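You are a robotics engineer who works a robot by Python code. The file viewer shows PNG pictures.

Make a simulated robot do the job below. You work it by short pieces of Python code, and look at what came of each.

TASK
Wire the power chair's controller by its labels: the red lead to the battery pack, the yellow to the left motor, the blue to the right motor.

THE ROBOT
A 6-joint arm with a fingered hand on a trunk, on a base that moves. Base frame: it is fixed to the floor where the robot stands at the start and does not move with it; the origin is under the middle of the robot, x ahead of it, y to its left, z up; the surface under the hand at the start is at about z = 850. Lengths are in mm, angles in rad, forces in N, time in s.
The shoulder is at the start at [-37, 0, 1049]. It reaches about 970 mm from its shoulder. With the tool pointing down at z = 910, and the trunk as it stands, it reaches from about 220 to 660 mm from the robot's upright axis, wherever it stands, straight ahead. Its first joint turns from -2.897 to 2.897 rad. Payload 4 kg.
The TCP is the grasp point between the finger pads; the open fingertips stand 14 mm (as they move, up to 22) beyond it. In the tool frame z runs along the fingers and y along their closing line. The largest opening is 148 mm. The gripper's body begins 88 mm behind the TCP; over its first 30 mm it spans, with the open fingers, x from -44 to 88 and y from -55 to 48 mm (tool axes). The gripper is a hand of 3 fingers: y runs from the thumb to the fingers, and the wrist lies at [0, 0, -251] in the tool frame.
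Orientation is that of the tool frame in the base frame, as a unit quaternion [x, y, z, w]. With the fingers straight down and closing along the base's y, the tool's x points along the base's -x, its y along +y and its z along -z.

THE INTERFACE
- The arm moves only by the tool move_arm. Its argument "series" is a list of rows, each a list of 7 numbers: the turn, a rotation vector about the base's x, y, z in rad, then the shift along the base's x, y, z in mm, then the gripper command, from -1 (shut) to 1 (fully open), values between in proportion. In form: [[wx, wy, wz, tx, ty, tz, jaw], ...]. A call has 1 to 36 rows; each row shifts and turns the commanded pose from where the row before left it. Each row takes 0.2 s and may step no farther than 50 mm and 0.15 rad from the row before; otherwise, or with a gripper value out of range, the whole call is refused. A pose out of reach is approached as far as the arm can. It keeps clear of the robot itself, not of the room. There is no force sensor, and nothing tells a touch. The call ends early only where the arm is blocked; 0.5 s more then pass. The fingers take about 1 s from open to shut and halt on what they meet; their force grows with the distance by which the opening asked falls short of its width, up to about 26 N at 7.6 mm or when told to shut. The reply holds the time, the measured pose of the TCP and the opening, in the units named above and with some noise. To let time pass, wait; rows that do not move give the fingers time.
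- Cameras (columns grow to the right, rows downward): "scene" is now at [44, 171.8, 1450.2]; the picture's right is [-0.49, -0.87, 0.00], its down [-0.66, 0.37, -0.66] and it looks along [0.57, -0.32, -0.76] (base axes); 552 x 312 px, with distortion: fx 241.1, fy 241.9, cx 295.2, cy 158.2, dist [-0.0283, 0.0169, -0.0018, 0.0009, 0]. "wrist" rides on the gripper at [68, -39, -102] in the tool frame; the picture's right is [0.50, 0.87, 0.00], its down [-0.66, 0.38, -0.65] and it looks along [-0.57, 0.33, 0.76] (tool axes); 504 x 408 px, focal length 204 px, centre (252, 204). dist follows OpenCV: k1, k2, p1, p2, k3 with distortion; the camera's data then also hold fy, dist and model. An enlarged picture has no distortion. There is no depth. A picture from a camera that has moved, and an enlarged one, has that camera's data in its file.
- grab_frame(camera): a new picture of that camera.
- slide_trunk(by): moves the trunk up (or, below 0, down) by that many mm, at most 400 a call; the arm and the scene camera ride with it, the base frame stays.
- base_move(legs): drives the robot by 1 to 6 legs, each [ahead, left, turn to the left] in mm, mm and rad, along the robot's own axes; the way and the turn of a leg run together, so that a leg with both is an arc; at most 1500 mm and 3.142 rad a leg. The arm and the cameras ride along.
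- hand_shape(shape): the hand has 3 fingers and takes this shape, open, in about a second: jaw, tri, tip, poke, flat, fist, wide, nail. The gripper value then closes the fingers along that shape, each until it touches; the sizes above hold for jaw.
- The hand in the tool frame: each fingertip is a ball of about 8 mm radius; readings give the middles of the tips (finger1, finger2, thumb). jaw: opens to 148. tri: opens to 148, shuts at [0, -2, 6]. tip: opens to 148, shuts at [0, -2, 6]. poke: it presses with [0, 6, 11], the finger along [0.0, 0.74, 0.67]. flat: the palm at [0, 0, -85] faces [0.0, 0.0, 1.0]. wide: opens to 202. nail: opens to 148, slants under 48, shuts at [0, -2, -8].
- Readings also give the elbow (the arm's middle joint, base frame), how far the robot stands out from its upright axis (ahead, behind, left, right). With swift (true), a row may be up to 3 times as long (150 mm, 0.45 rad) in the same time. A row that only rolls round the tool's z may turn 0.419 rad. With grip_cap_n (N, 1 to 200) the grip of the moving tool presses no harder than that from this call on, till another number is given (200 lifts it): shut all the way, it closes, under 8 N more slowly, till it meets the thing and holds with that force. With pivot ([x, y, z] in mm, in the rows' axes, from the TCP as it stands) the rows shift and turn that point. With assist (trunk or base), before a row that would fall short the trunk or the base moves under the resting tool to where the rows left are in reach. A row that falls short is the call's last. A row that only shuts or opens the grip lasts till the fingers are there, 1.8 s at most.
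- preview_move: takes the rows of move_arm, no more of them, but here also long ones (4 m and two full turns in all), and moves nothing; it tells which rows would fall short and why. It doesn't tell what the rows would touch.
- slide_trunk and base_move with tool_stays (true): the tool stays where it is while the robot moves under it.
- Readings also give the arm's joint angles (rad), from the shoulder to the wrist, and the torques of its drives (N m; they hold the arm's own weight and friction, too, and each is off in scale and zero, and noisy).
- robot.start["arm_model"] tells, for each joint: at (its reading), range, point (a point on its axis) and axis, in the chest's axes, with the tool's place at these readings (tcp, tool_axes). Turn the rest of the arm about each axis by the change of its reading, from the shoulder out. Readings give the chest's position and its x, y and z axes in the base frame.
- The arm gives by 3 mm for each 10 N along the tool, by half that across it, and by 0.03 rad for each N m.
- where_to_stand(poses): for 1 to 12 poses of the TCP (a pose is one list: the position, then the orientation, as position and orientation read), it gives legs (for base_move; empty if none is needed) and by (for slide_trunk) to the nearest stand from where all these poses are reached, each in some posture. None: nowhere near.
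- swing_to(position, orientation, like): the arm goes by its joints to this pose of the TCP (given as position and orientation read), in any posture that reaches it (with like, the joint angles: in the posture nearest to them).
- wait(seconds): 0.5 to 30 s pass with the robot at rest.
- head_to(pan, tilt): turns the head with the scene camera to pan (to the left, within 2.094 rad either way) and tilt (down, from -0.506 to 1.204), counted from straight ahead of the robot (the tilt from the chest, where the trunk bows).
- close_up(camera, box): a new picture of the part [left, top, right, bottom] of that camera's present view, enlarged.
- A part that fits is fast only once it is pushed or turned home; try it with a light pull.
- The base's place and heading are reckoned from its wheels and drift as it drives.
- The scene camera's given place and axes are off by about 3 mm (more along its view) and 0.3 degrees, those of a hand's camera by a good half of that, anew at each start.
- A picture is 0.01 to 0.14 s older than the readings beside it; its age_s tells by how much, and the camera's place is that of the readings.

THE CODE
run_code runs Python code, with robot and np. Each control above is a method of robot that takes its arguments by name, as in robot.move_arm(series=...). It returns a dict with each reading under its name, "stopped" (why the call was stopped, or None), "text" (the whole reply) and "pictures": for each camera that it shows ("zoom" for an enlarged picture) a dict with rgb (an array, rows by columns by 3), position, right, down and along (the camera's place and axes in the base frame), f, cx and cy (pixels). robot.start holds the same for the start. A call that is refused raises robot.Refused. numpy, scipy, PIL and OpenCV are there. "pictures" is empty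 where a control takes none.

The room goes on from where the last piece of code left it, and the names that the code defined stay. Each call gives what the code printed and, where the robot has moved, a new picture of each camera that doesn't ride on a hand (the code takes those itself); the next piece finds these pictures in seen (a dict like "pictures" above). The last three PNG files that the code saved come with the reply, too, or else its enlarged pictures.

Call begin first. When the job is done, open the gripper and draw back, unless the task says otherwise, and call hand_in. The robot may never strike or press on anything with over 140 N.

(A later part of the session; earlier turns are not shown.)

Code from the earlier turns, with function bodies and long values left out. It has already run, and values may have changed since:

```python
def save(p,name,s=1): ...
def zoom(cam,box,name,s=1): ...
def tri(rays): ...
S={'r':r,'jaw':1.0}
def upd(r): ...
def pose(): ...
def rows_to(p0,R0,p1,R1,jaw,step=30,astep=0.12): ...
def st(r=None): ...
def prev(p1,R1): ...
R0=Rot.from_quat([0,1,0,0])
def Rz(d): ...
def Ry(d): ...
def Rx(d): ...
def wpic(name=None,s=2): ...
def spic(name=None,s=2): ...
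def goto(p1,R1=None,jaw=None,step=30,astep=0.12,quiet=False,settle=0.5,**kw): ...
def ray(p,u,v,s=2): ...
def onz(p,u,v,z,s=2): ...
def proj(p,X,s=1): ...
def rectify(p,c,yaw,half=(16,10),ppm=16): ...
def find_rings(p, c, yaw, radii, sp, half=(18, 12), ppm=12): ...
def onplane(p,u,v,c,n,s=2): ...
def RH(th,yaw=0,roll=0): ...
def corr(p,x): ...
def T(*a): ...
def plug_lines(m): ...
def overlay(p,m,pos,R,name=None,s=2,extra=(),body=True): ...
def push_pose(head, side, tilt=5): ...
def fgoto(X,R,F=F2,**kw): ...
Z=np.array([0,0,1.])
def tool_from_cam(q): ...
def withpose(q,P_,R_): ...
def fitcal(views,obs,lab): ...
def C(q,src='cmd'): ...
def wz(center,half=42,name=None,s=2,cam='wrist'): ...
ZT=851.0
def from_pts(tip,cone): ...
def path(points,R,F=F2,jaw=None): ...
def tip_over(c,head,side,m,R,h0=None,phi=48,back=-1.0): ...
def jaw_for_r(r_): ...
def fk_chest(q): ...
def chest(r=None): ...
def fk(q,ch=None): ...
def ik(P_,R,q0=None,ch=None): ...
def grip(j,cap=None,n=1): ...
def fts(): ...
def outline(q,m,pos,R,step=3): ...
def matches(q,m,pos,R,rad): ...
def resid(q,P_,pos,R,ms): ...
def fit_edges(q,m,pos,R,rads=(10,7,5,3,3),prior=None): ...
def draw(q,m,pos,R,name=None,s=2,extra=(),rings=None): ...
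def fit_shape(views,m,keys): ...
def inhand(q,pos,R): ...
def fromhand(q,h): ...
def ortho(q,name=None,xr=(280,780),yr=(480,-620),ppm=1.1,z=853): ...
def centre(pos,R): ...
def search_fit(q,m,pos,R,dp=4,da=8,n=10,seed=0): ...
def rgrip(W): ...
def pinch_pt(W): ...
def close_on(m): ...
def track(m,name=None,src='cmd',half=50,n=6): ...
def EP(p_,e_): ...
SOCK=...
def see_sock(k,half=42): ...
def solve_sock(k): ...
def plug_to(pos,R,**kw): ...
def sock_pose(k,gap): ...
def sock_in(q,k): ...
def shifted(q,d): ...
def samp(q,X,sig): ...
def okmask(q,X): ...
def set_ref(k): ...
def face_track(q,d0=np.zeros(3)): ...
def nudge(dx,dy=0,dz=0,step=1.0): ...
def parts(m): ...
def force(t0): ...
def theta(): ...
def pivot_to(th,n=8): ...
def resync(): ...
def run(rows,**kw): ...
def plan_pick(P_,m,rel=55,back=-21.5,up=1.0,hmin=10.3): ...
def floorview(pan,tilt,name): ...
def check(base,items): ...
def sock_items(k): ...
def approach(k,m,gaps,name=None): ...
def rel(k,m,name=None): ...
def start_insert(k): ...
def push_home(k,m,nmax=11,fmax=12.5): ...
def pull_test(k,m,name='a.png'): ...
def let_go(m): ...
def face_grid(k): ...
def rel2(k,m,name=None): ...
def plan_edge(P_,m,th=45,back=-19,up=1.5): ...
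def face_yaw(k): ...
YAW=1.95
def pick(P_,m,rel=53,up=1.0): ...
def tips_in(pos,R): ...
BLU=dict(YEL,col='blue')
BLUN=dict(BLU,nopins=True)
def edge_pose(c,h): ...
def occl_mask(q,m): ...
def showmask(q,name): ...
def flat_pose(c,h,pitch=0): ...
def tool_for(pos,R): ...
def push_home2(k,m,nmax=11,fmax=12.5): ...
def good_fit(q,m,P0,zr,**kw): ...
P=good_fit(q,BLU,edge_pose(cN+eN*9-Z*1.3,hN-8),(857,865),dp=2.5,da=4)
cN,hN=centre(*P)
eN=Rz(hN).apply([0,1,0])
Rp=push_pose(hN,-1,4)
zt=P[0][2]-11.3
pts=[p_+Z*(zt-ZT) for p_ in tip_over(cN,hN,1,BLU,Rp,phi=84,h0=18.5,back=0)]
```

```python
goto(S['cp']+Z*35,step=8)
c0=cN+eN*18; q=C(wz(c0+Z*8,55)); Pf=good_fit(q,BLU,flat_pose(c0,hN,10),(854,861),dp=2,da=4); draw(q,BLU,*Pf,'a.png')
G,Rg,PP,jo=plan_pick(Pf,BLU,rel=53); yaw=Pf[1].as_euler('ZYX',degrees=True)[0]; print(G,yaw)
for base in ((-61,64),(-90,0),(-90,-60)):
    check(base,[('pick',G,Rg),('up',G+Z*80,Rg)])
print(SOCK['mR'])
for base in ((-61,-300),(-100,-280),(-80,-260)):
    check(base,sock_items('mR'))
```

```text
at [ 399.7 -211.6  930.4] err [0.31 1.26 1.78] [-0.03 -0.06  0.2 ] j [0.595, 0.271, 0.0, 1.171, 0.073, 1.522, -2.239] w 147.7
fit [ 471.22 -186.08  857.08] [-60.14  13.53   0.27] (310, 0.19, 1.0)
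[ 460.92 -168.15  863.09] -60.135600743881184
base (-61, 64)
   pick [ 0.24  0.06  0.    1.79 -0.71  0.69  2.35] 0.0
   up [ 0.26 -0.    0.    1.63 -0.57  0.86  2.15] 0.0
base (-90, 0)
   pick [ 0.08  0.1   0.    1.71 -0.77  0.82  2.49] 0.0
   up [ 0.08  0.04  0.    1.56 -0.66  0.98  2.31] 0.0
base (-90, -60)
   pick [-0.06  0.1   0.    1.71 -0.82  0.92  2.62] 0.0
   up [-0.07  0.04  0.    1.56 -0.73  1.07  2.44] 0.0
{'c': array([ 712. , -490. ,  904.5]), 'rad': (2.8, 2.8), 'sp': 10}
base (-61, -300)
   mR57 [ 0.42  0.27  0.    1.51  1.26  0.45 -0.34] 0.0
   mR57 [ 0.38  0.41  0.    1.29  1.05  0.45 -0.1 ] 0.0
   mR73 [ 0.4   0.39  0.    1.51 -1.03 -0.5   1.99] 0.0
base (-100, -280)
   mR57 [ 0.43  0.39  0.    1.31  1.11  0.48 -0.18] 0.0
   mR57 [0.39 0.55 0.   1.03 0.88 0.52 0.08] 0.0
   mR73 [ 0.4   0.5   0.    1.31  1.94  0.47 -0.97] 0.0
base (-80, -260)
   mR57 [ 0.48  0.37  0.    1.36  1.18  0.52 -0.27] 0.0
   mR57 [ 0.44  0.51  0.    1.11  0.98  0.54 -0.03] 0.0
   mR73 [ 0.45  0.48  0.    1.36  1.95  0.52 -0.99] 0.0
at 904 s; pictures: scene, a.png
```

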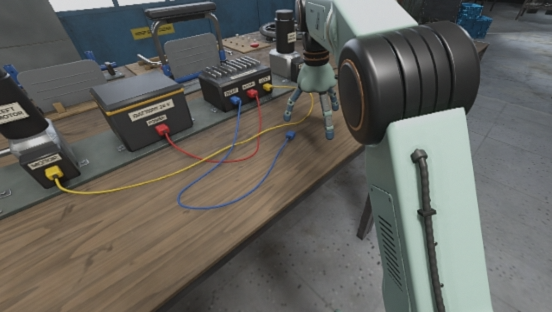

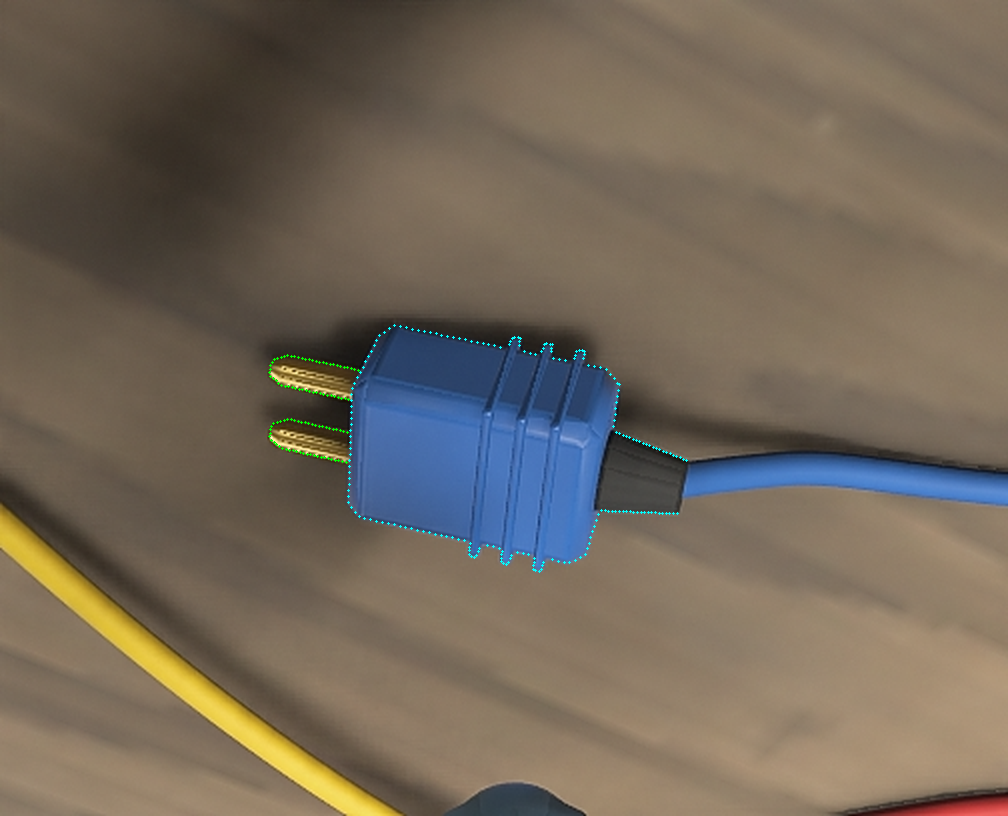

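```python
goto(np.array([420,-170,975.]),step=20,jaw=jo)
goto(None,Rz(-90)*R0,astep=0.14); goto(None,Rz(-160)*R0,astep=0.14); goto(None,RH(5,yaw),astep=0.14)
fgoto(G+Z*80+Rz(yaw).apply([-30,0,0]),Rg,PP,step=20,astep=0.1)
fgoto(G+Z*42+Rz(yaw).apply([-30,0,0]),Rg,PP,step=12)
q=C(wz(Pf[0]+Pf[1].apply([-15,0,0]),55)); P2=good_fit(q,BLU,Pf,(854,861)); draw(q,BLU,*P2,'a.png')
```

```text
at [ 419.5 -168.2  975.1] err [-0.5  1.8  0.1] [-0.03 -0.06  0.2 ] j [0.51, 0.276, 0.0, 1.014, 0.058, 1.669, -2.143] w 45.4
at [ 421.2 -168.7  975.1] err [1.2 1.3 0.1] [-0.08  0.08 -0.  ] j [0.541, 0.25, 0.0, 1.059, 0.122, 1.621, -0.52] w 38.2
at [ 421.  -168.6  975.1] err [1.  1.4 0.1] [-0.13  0.09 -0.08] j [0.539, 0.248, 0.0, 1.059, 0.12, 1.621, 0.705] w 38.2
at [ 419.6 -169.5  976.3] err [-0.4  0.5  1.3] [ 0.12  0.06 -0.02] j [0.517, 0.188, 0.0, 1.152, 0.073, 1.515, 1.6] w 38.2
at [ 448.6 -144.6  954.4] err [0.88 0.57 1.31] [ 0.35  0.2  -0.12] j [0.197, -0.054, 0.0, 1.686, -0.606, 0.89, 2.22] w 38.0
at [ 448.1 -143.2  915.5] err [0.38 1.97 0.41] [ 0.35  0.2  -0.12] j [0.19, -0.03, 0.0, 1.77, -0.665, 0.808, 2.309] w 38.0
fit [ 471.45 -185.6   858.36] [-60.78  13.26   0.45] (280, 0.16, 0.94)
at 918 s; pictures: scene, a.png
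```

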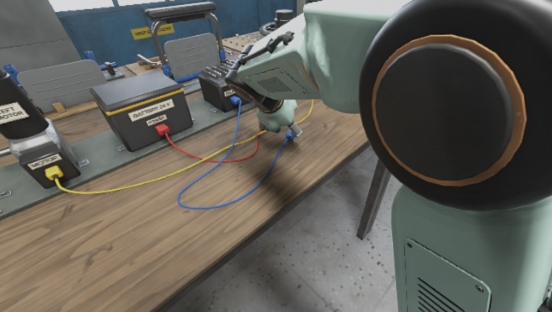

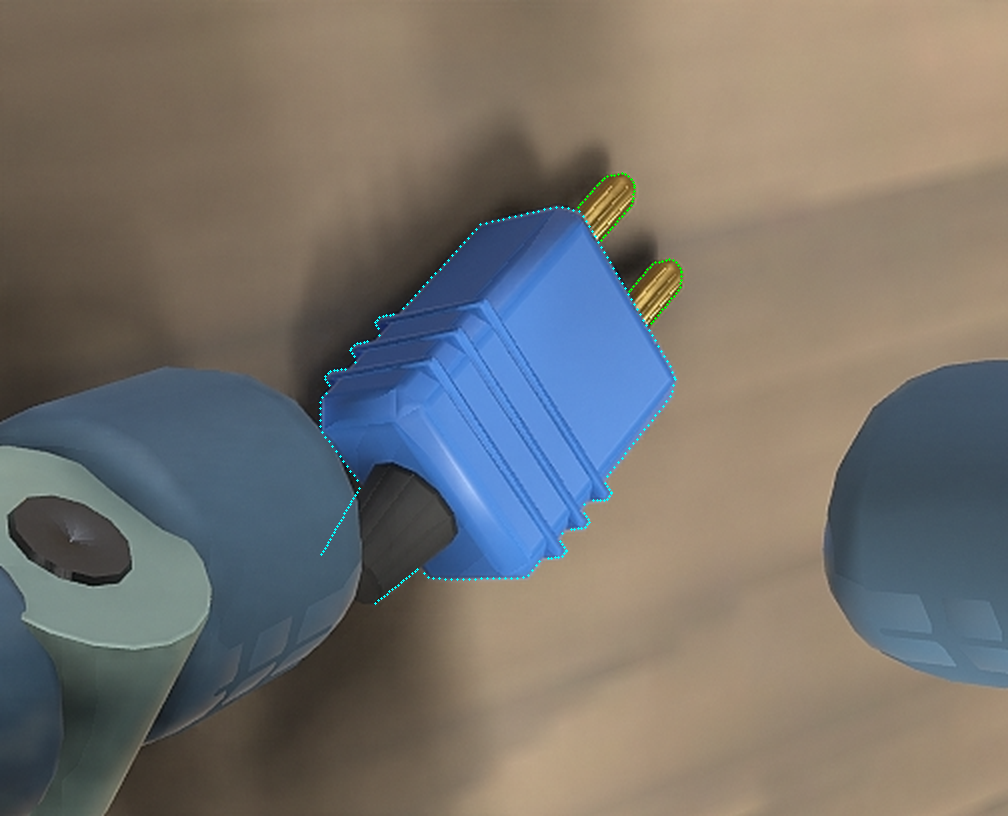

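```python
G,Rg,PP,jo=plan_pick(P2,BLU,rel=53)
fgoto(G+Z*30,Rg,PP,step=10)
Ph=pick(P2,BLU,rel=53); fts(); st()
```

```text
at [ 463.  -169.3  905.6] err [-0.03  1.26  1.31] [ 0.04 -0.06 -0.13] j [0.241, 0.031, 0.0, 1.724, -0.656, 0.766, 2.285] w 38.0
w 38.0 r [26.2  27.07 26.5 ] z [5.9 6.3 5.9] [463.0, -169.3, 905.6]
at [ 462.6 -170.4  887.9] err [-0.43  0.16  0.61] [ 0.04 -0.06 -0.13] j [0.239, 0.047, 0.0, 1.752, -0.686, 0.733, 2.327] w 38.0
fit [ 471.08 -185.39  858.28] [-60.77  13.16   0.14] (331, 0.27, 0.93)
[ 460.97 -167.32  864.15]
at [ 463.5 -169.5  874.7] err [0.85 0.82 0.52] [ 0.12 -0.02 -0.14] j [0.236, 0.059, 0.0, 1.775, -0.714, 0.709, 2.365] w 38.0
w 24.3 r [13.45 19.41 20.3 ] z [3.2 6.  4.7] [463.6, -169.5, 874.7]
w 21.9 r [ 4.12 18.17 19.1 ] z [-0.1  4.5  4.8] [463.5, -169.4, 874.9]
fit [ 471.98 -186.16  858.08] [-59.61  17.7   -2.42] (175, 0.27, 0.97)
  pinch in plug [-23.12   0.14   0.06] r [ 4.12 18.17 19.1 ]
at [ 463.  -170.2  919.9] err [0.35 0.12 0.72] [ 0.19 -0.02 -0.01] j [0.243, 0.019, 0.0, 1.695, -0.63, 0.798, 2.248] w 21.5
w 21.3 r [ 2.33 18.35 17.9 ] z [-0.6  4.9  4.9] [463.0, -170.2, 919.9]
fit [ 470.94 -185.45  900.48] [-60.58  21.61   0.93] (186, 0.15, 0.97)
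  pinch in plug [-23.01   0.23   0.68] r [ 2.33 18.35 17.9 ]
w 21.3 r [ 2.33 18.35 17.9 ] z [-0.6  4.9  4.9]
t 931.0 p [463.0, -170.2, 919.9] q [0.907, -0.251, 0.239, 0.242] w 21.3 j [0.243, 0.019, 0.0, 1.695, -0.63, 0.798, 2.248] base [-60.7, 64.2, 0.001] trunk [-7.0, 310.0]
at 931 s; pictures: scene, a.png, b.png, c.png
```

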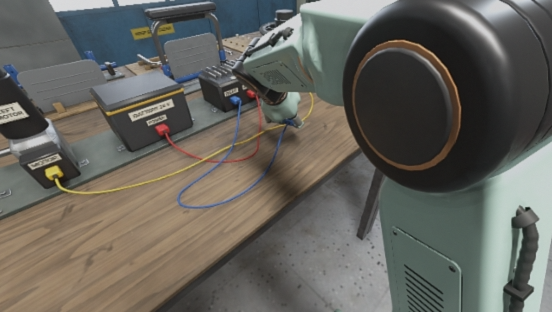

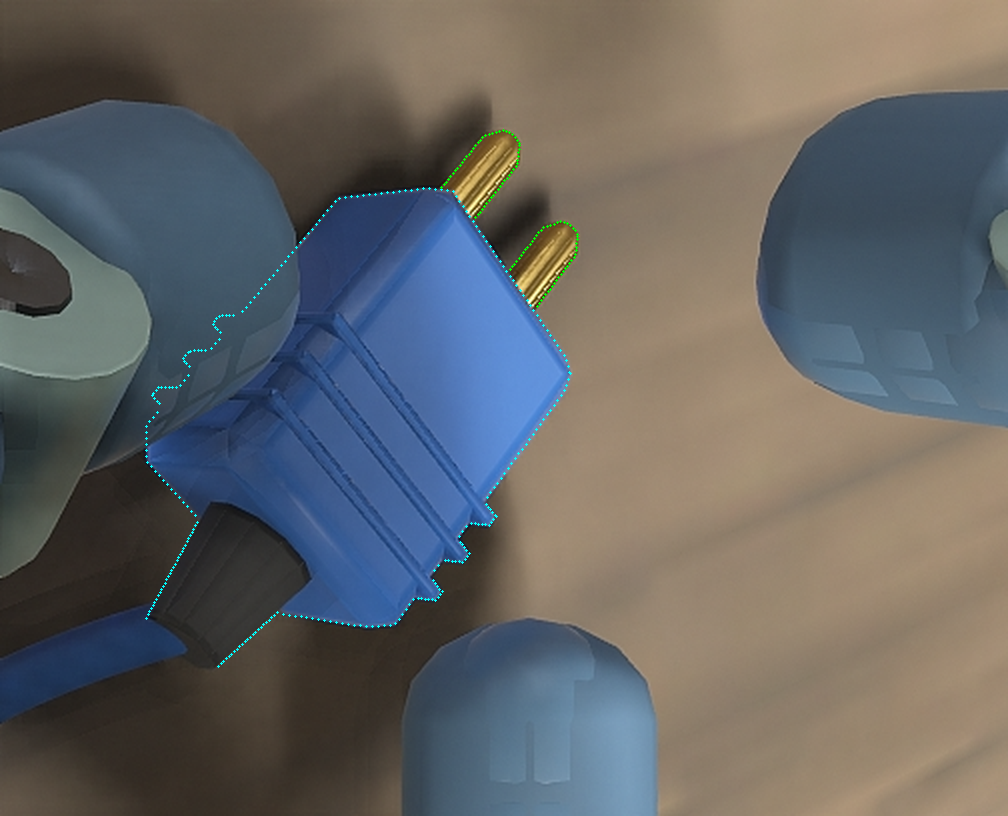

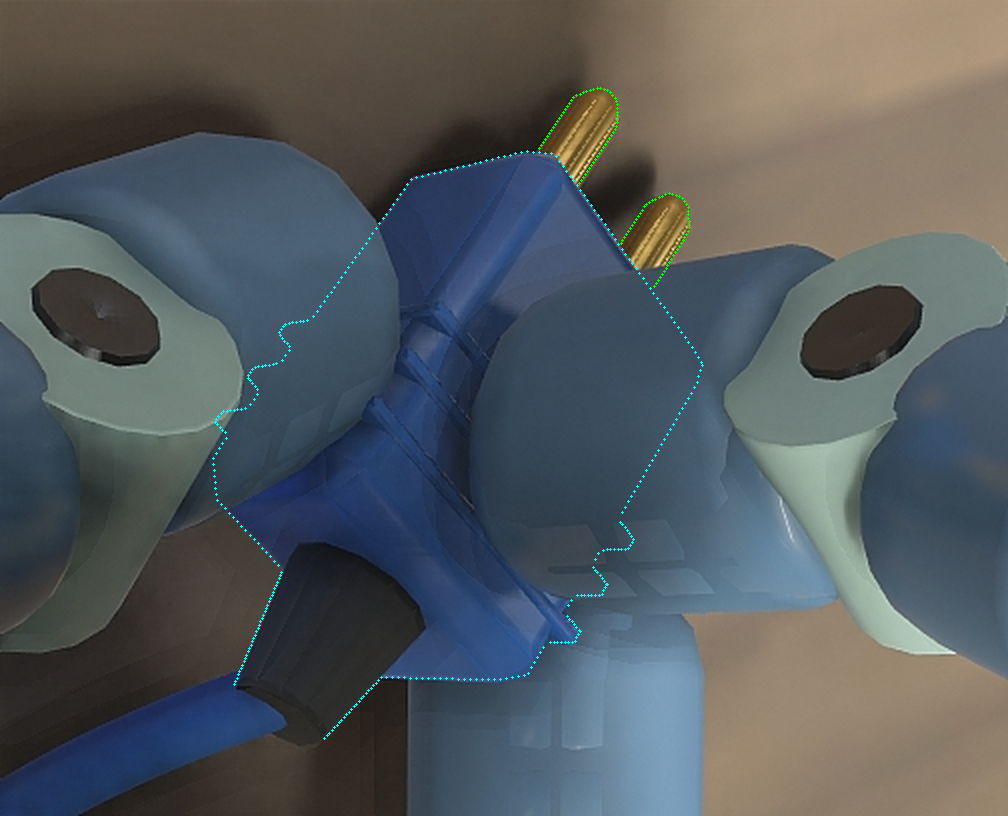

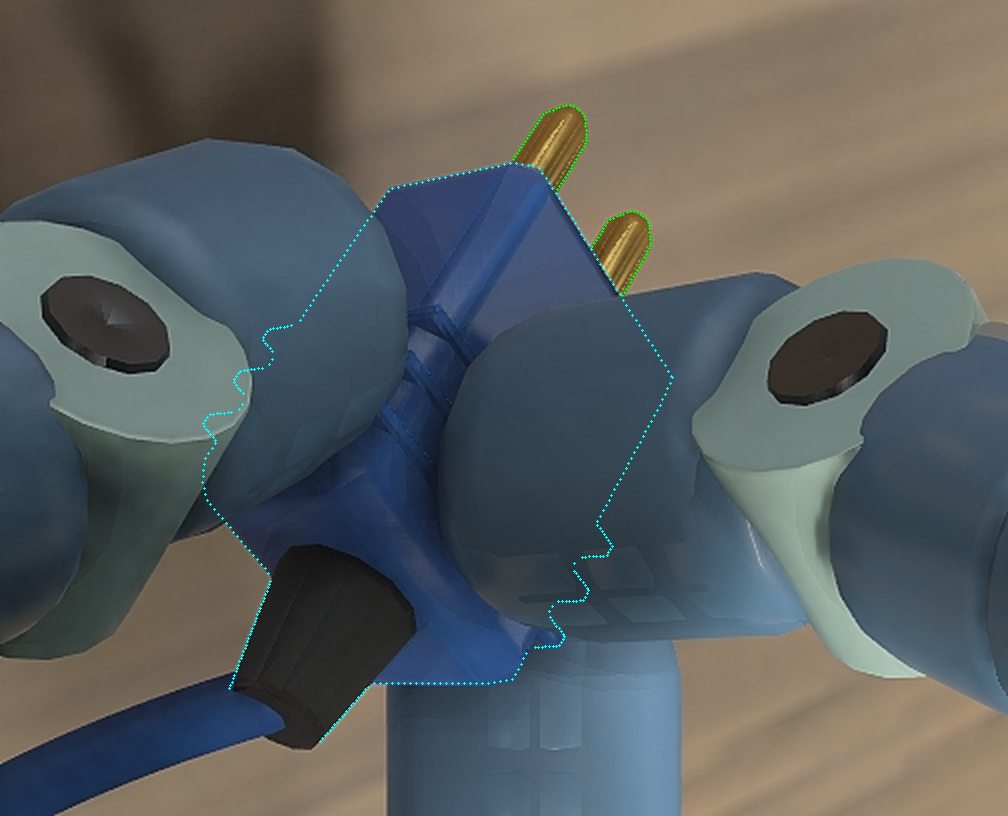

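```python
grip(2*10.0/148-1,20); track(BLU)
plug_to(*EP([478,-190,930],[-58,20,0]),step=8,astep=0.05)
r=upd(robot.base_move(legs=[[-15,-175,0]])); print(r['stopped']); resync(); st()
track(BLU,'a.png'); fts(); spic('b.png')
```

```text
w 21.3 r [ 2.69 18.35 17.9 ] z [0.2 4.9 4.9] [463.0, -170.2, 919.9]
fit [ 470.97 -185.76  901.23] [-60.68  20.1    0.49] (186, 0.18, 0.97)
  pinch in plug [-22.99   0.31   0.48] r [ 2.69 18.35 17.9 ]
at [ 469.2 -172.1  948.8] err [0.17 2.79 0.89] [-0.1   0.35 -0.21] j [0.262, 0.012, 0.0, 1.623, -0.569, 0.836, 2.119] w 21.1
None
resync [ 454.58 -349.31  947.65]
t 936.4 p [455.3, -349.5, 948.2] q [0.913, -0.226, 0.239, 0.241] w 21.1 j [0.26, 0.012, 0.0, 1.623, -0.571, 0.836, 2.119] base [-77.6, -112.7, 0.004] trunk [-7.0, 310.0]
fit [ 463.41 -364.43  929.4 ] [-58.07  20.72  -0.55] (181, 0.25, 0.97)
  pinch in plug [-22.8    0.14   0.61] r [ 2.69 18.56 17.9 ]
w 21.1 r [ 2.69 18.56 17.9 ] z [0.2 5.3 4.9]
at 936 s; pictures: scene, a.png, b.png
```

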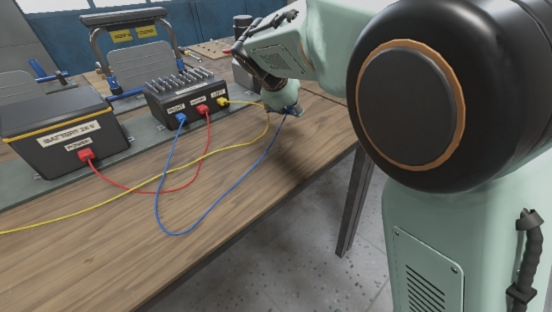

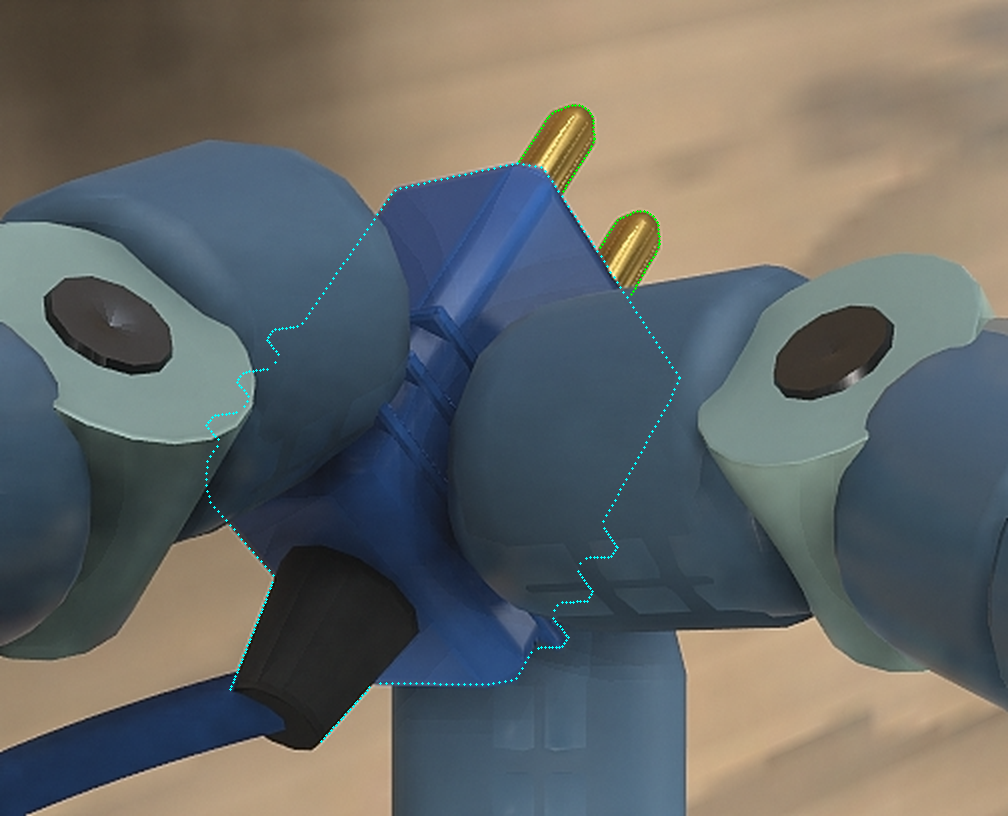

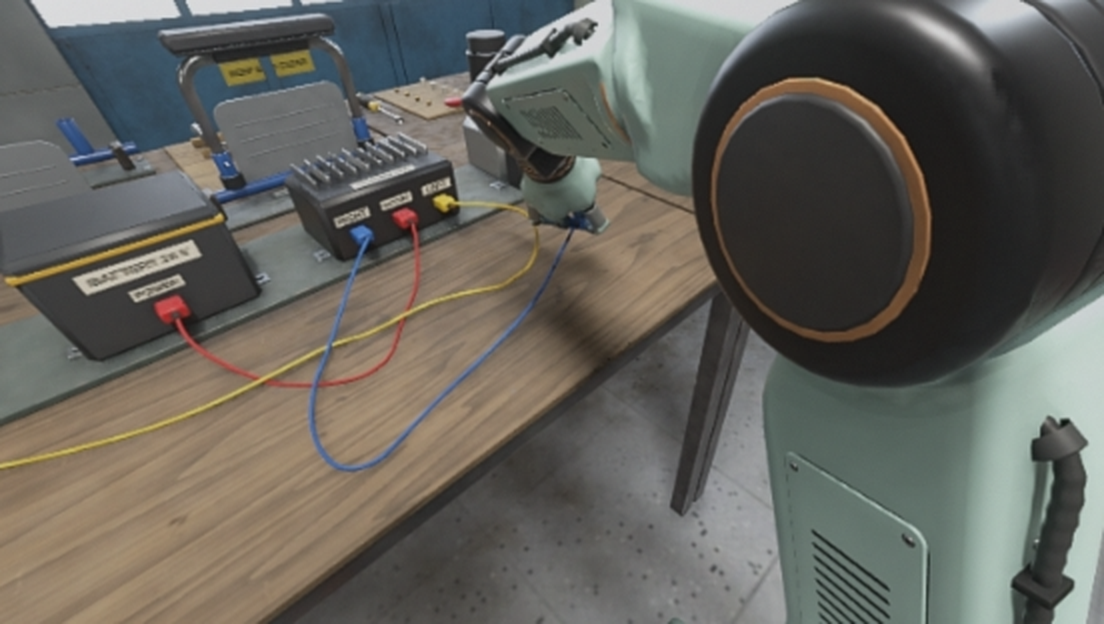

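```python
hp,hR=S['hh']; q0=np.array(S['r']['joint angles'])
plug_to(*EP([490,-335,930],[-42,20,0]),step=8,astep=0.05)
r=upd(robot.base_move(legs=[[-12,-160,0]])); print(r['stopped']); resync(); st()
track(BLU); hp,hR=S['hh']; q0=np.array(S['r']['joint angles'])
way=[EP([530,-492,925],[-22,20,0]),EP([580,-490,918],[-3,18,0]),EP([625,-492,908],[2,8,0])]
for P_ in way+[sock_pose('mR',35),sock_pose('mR',-12)]:
    q0,e_=ik(*tool_for(*P_),q0); print(q0,round(e_,1))
spic('b.png'); wpic('a.png')
```

```text
at [ 477.5 -322.9  949.4] err [ 0.41 -0.06  1.36] [-0.23 -0.2   0.15] j [0.274, -0.024, 0.0, 1.679, -0.422, 0.653, 1.799] w 21.4
None
resync [ 466.53 -481.39  949.39]
t 941.1 p [467.2, -481.3, 949.6] q [0.932, -0.098, 0.28, 0.206] w 21.4 j [0.272, -0.024, 0.0, 1.677, -0.424, 0.654, 1.803] base [-85.6, -273.6, 0.004] trunk [-7.0, 310.0]
fit [ 479.36 -493.24  931.1 ] [-41.81  20.81  -0.15] (200, 0.15, 0.96)
  pinch in plug [-22.7    0.11   0.41] r [ 2.02 18.62 17.9 ]
[0.38 0.06 0.   1.61 0.11 0.53 1.03] 0.0
[0.47 0.2  0.   1.45 0.63 0.63 0.3 ] 0.0
[ 0.49  0.29  0.    1.45  1.07  0.54 -0.17] 0.0
[ 0.46  0.36  0.    1.42  1.44  0.47 -0.51] 0.0
[ 0.42  0.48  0.    1.21  1.24  0.46 -0.28] 0.0
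at 941 s; pictures: scene, b.png, a.png
```

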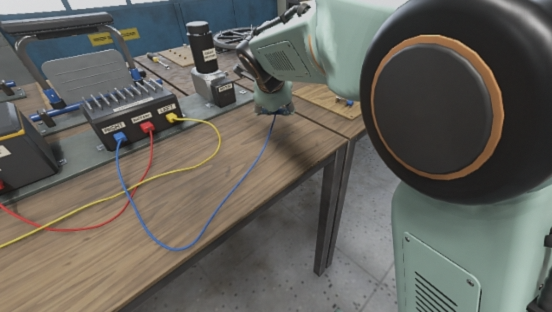

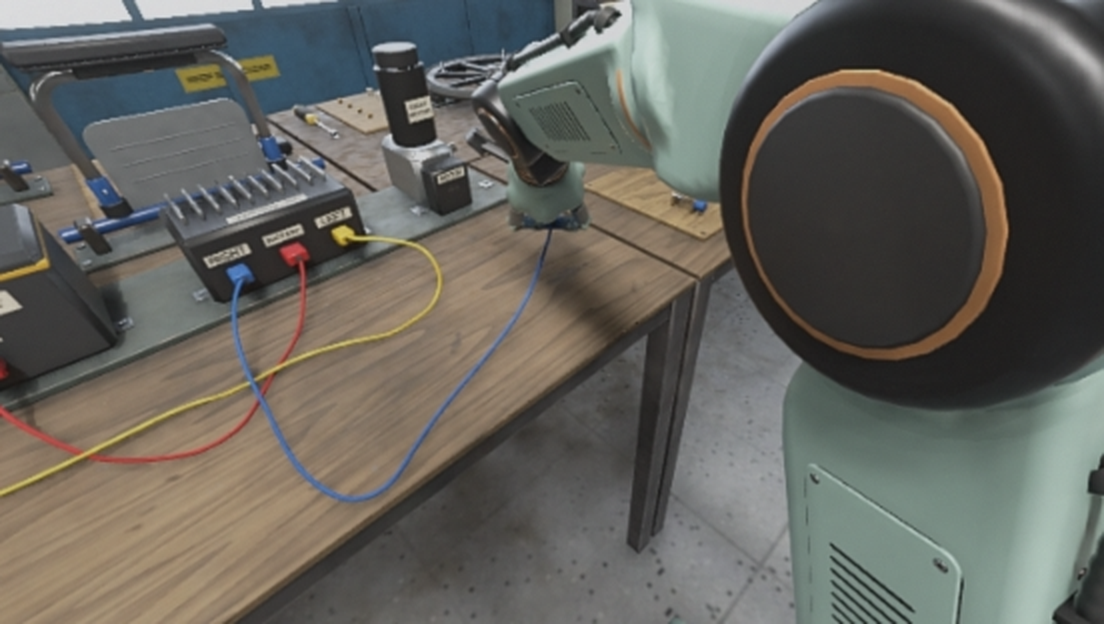

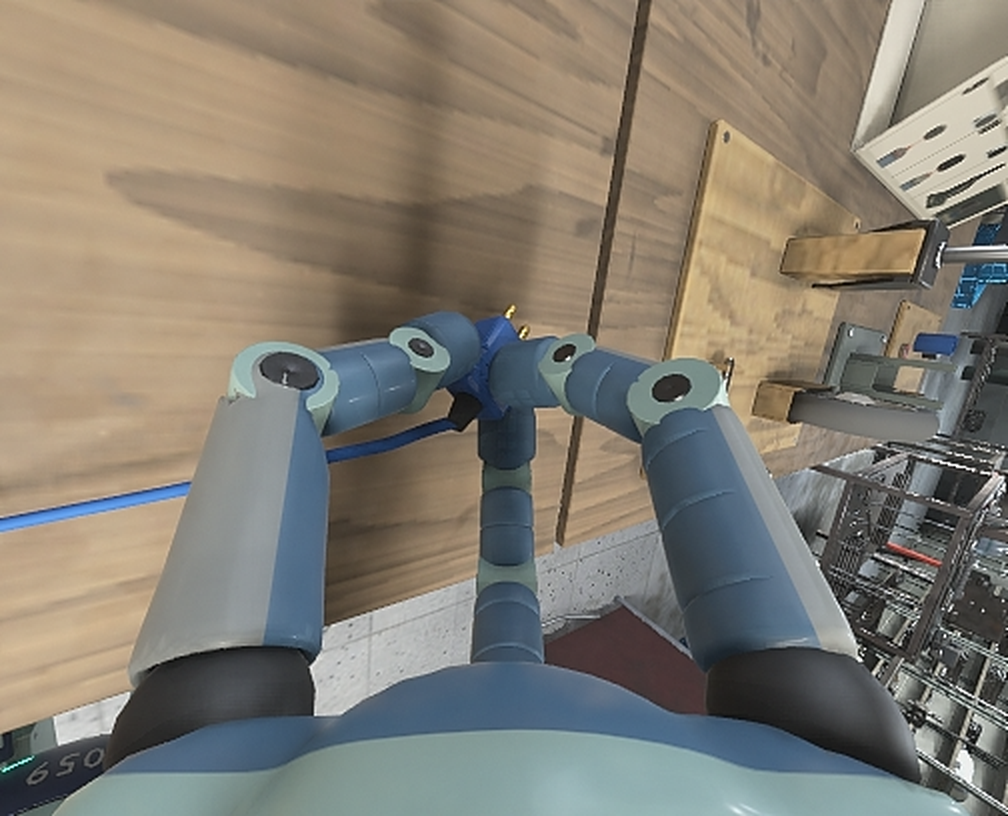

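```python
z=wz((218,78),42,'a.png',cam='scene')
z1=wz((226,94),16,'b.png',cam='scene'); print(proj(z1,SOCK['mR']['c'])*2); print(SOCK)
```

```text
[[778.57 308.59]]
{'batt': {'c': array([691.09, 108.6 , 905.  ]), 'rad': (3.8, 2.8), 'sp': 12}, 'cB': {'c': array([ 702.55, -204.8 ,  904.2 ]), 'rad': (3.8, 2.8), 'sp': 12}, 'cR': {'c': array([ 701.58, -129.15,  904.37]), 'rad': (2.8, 2.8), 'sp': 10}, 'cL': {'c': array([ 707.26, -274.12,  903.78]), 'rad': (2.8, 2.8), 'sp': 10}, 'mL': {'c': array([680.55, 348.64, 903.86]), 'rad': (2.8, 2.8), 'sp': 10}, 'mR': {'c': array([ 712. , -490. ,  904.5]), 'rad': (2.8, 2.8), 'sp': 10}}
at 941 s; pictures: a.png, b.png
```

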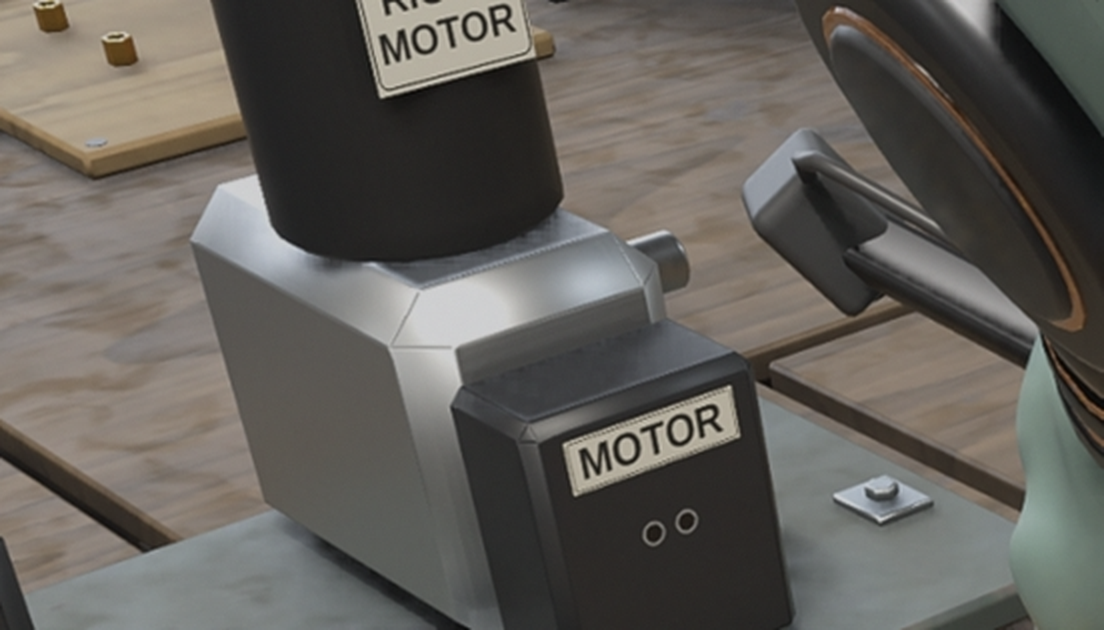

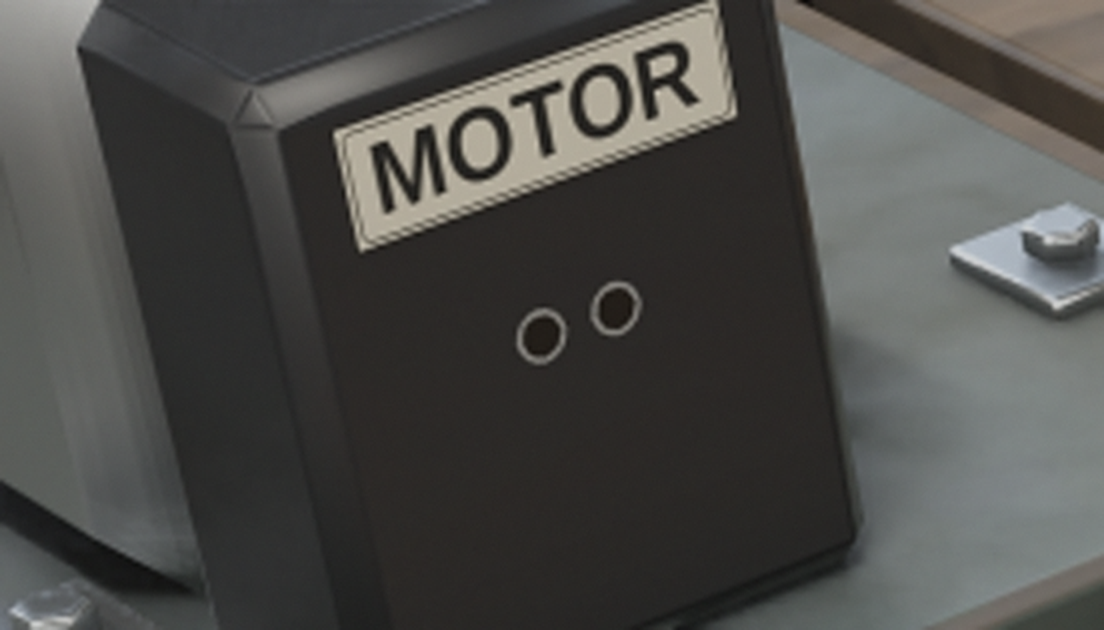

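```python
a_=onz(z1,541,336,905.5); b_=onz(z1,616,308,905.5); print(a_,b_,np.linalg.norm(a_-b_))
SOCK['mR']['c']=np.r_[((a_+b_)/2)[:2],904.2]; cm=SOCK['mR']['c']
assert 695<cm[0]<725 and -490<cm[1]<-440
for P_ in [EP([530,cm[1]-14,925],[-22,20,0]),EP([580,cm[1]-6,918],[-3,18,0]),EP(cm+Rz(YAW).apply([-85,0,3]),[2,8,0])]:
    plug_to(*P_,step=8,astep=0.05)
track(BLU); fts(); wpic('a.png')
q2=C(wz(cm,35,'b.png')); c1,c2,sc=sock_in(q2,'mR')
```

```text
[ 722.44 -465.04  905.5 ] [ 723.02 -475.22  905.5 ] 10.19193096058141
at [ 514.5 -477.4  944. ] err [ 0.84 -0.14  0.96] [-0.03  0.   -0.04] j [0.363, 0.052, 0.0, 1.606, 0.073, 0.531, 1.07] w 21.6
at [ 563.4 -474.3  935.7] err [1.7  0.62 0.29] [-0.11 -0.4  -0.24] j [0.442, 0.183, 0.0, 1.466, 0.602, 0.604, 0.337] w 21.1
at [ 617.9 -473.1  921.2] err [1.2  0.41 0.04] [ 0.16  0.09 -0.34] j [0.438, 0.297, 0.0, 1.422, 1.011, 0.501, -0.091] w 21.1
fit [ 637.55 -473.15  906.89] [1.27 8.88 0.47] (200, 0.18, 0.97)
  pinch in plug [-22.54  -0.02   0.41] r [ 2.62 18.62 17.9 ]
w 21.1 r [ 2.62 18.62 17.9 ] z [-1.   5.3  4.9]
  rings sc 0.79 r [2.91 2.9 ] plane [ 722.65 -467.69  903.47] sp 10.22 dz -0.02 byscale [ 718.99 -466.4   905.89]
at 949 s; pictures: scene, a.png, b.png
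```

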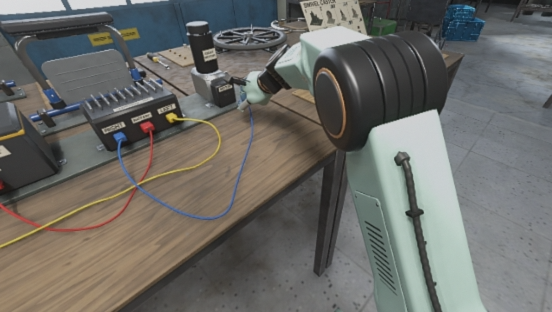

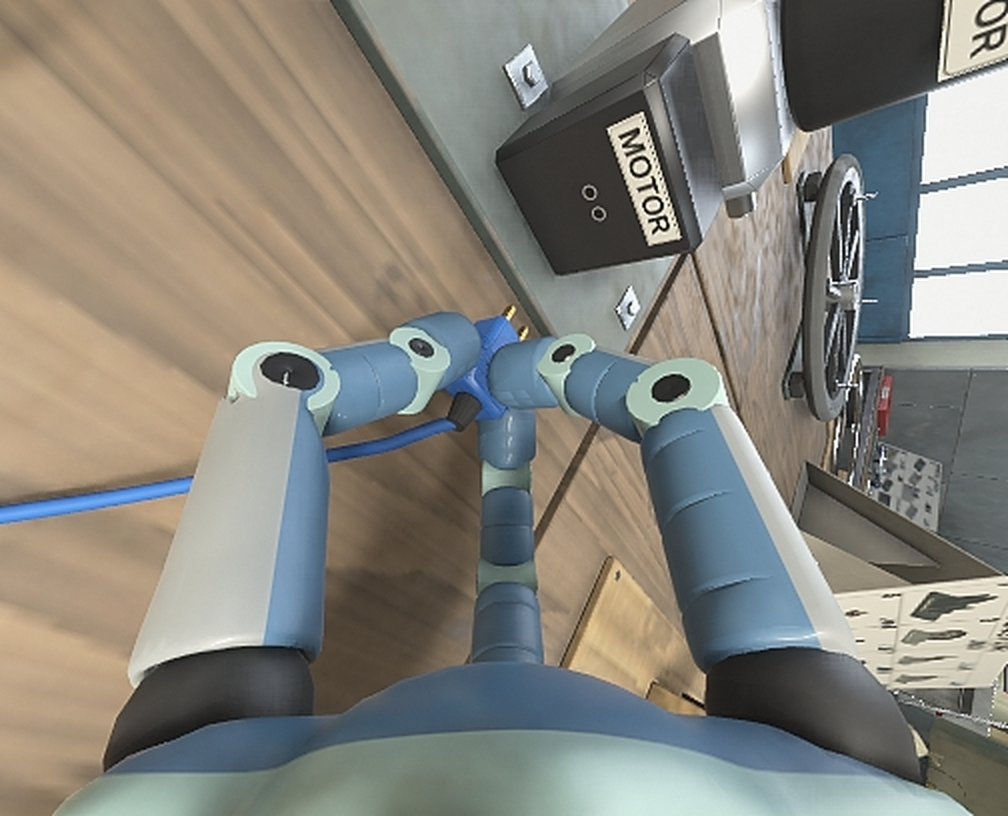

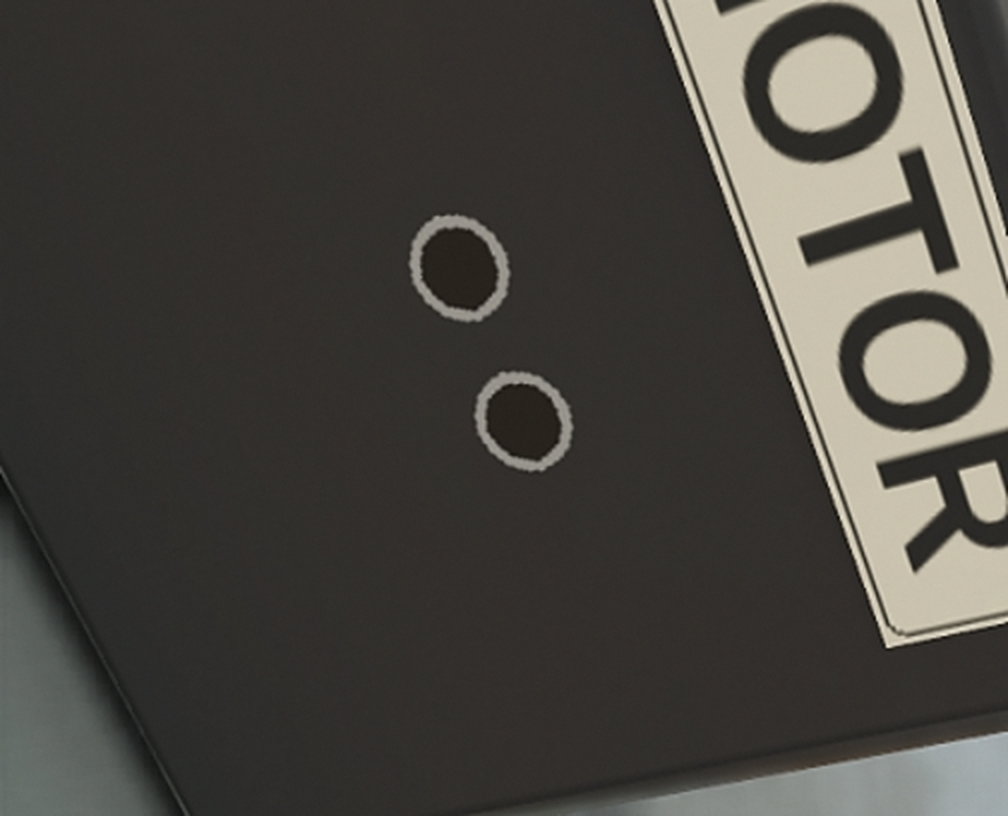

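```python
SOCK['mR']['c']=c2; S['depth']=-12
print(approach('mR',BLU,[38,22,11],'b.png') and approach('mR',BLU,[5.5],'c.png')); fts()
```

```text
at [ 647.4 -468.7  917.9] err [ 1.18 -0.01  1.13] [ 0.21  0.11 -0.25] j [0.417, 0.344, 0.0, 1.449, 1.484, 0.428, -0.55] w 21.1
fit [ 669.04 -468.2   905.81] [1.71 0.11 0.33] (178, 0.13, 0.98)
  rings sc 0.86 r [2.85 2.84] plane [ 719.   -466.53  905.6 ] sp 10.01 dz -0.01 byscale [ 718.89 -466.49  905.67]
  tip rel socket [-37.93  -0.04   0.16] ang [-0.24  0.11  0.33]
at [ 663.6 -467.9  916.9] err [1.53 0.27 0.32] [ 0.37  0.18 -0.17] j [0.403, 0.384, 0.0, 1.379, 1.414, 0.417, -0.469] w 21.1
fit [ 684.78 -467.55  905.77] [ 1.64  0.4  -0.23] (180, 0.17, 0.97)
  rings sc 0.86 r [2.85 2.85] plane [ 718.91 -467.03  904.72] sp 10.03 dz -0.04 byscale [ 718.55 -466.86  904.98]
  tip rel socket [-21.95   0.48   0.84] ang [-0.31  0.4  -0.23]
at [ 673.2 -468.1  917.7] err [0.42 0.32 2.08] [ 0.15  0.06 -0.2 ] j [0.398, 0.41, 0.0, 1.337, 1.398, 0.417, -0.442] w 21.1
fit [ 695.52 -467.77  904.96] [1.5  0.16 0.06] (182, 0.14, 0.96)
  rings sc 0.87 r [2.83 2.82] plane [ 718.55 -466.69  905.57] sp 9.96 dz -0.06 byscale [ 719.06 -466.95  905.19]
  tip rel socket [-11.3   -0.26  -0.46] ang [-0.45  0.16  0.06]
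at [ 679.8 -467.4  917.2] err [1.25 0.83 1.22] [ 0.2   0.22 -0.26] j [0.393, 0.428, 0.0, 1.306, 1.363, 0.415, -0.403] w 21.1
fit [ 701.28 -467.56  905.28] [1.55 0.26 0.02] (170, 0.14, 0.95)
  rings sc 0.85 r [2.85 2.84] plane [ 718.82 -467.37  904.42] sp 10.06 dz -0.07 byscale [ 718.09 -466.97  905.01]
  tip rel socket [-5.18  0.11  0.51] ang [-0.4   0.26  0.02]
True
w 21.1 r [ 2.62 18.62 17.9 ] z [-1.   5.3  4.9]
at 956 s; pictures: scene, b.png, c.png
```

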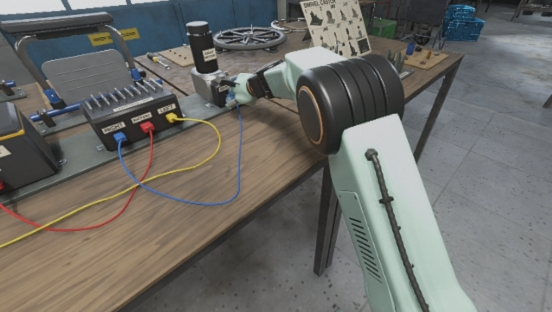

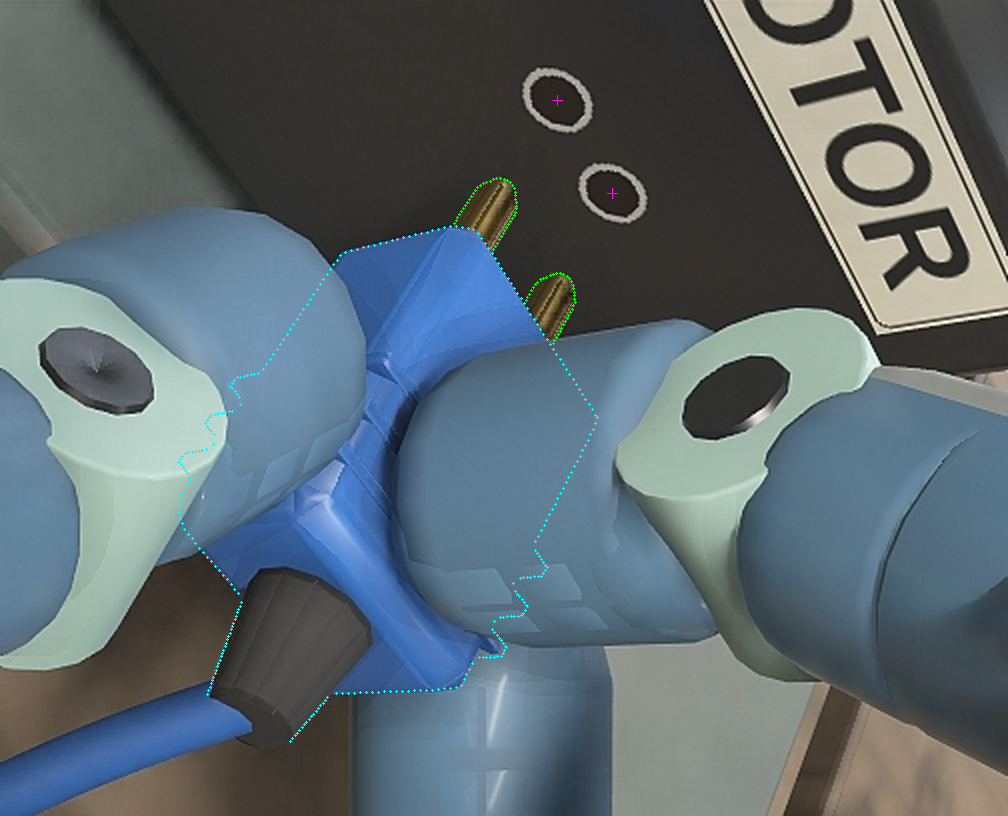

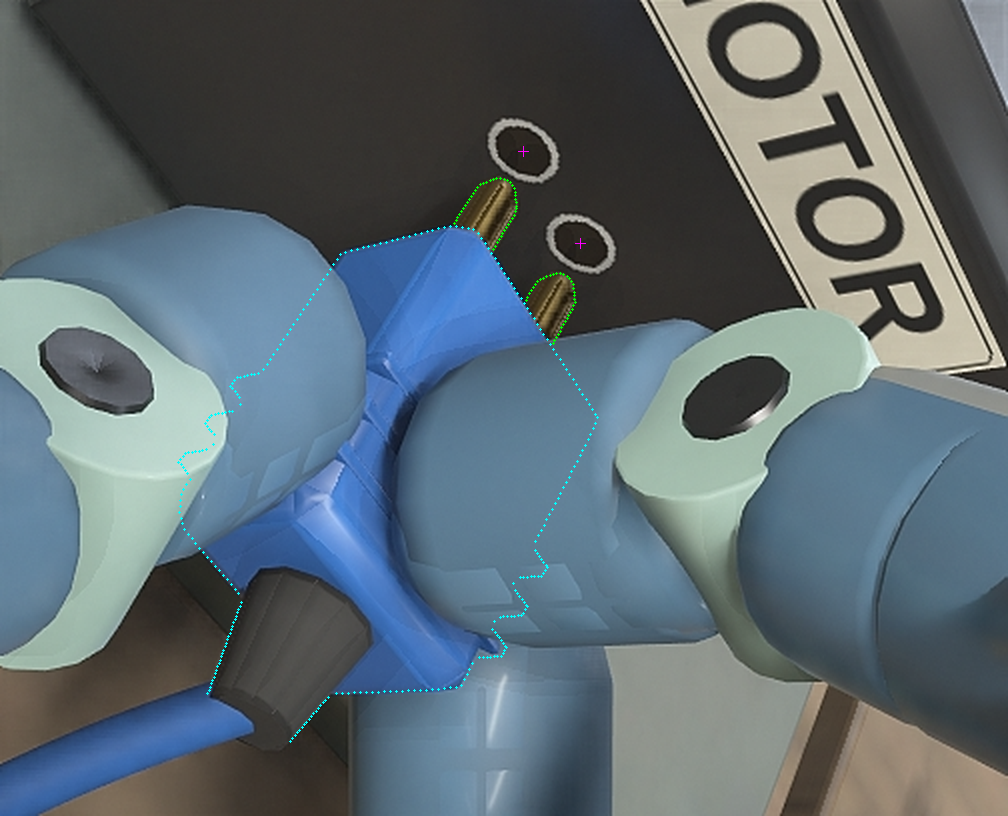

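```python
S['depth']=-12
start_insert('mR'); rel2('mR',BLU,'a.png'); nudge(3); rel2('mR',BLU,'b.png'); nudge(2.5); rel2('mR',BLUN,'c.png'); fts()
```

```text
ref pts 4590
lag [-0.23 -0.63 -0.6 ] rms 0.04 | face [-13.95  -0.52  -0.42] on axis -14.49 ang [-0.33  0.12  0.21] (170, 0.16, 0.95) F [0. 0. 0.]
lag [-0.32 -0.55 -0.7 ] rms 0.07 | face [-9.59 -0.7  -1.15] on axis -10.73 ang [ 3.06 -4.94  9.89] (188, 0.45, 0.68) F [ 0.76 -0.2  -0.68]
lag [-2.43  0.36  0.35] rms 0.04 | face [-10.72   0.63   0.78] on axis -9.88 ang [ 0.1  -0.84  0.6 ] (92, 0.12, 0.95) F [ 2.04 -0.23 -0.53]
w 21.4 r [ 2.62 18.62 17.9 ] z [-1.   5.3  4.9]
at 961 s; pictures: scene, a.png, b.png, c.png
```

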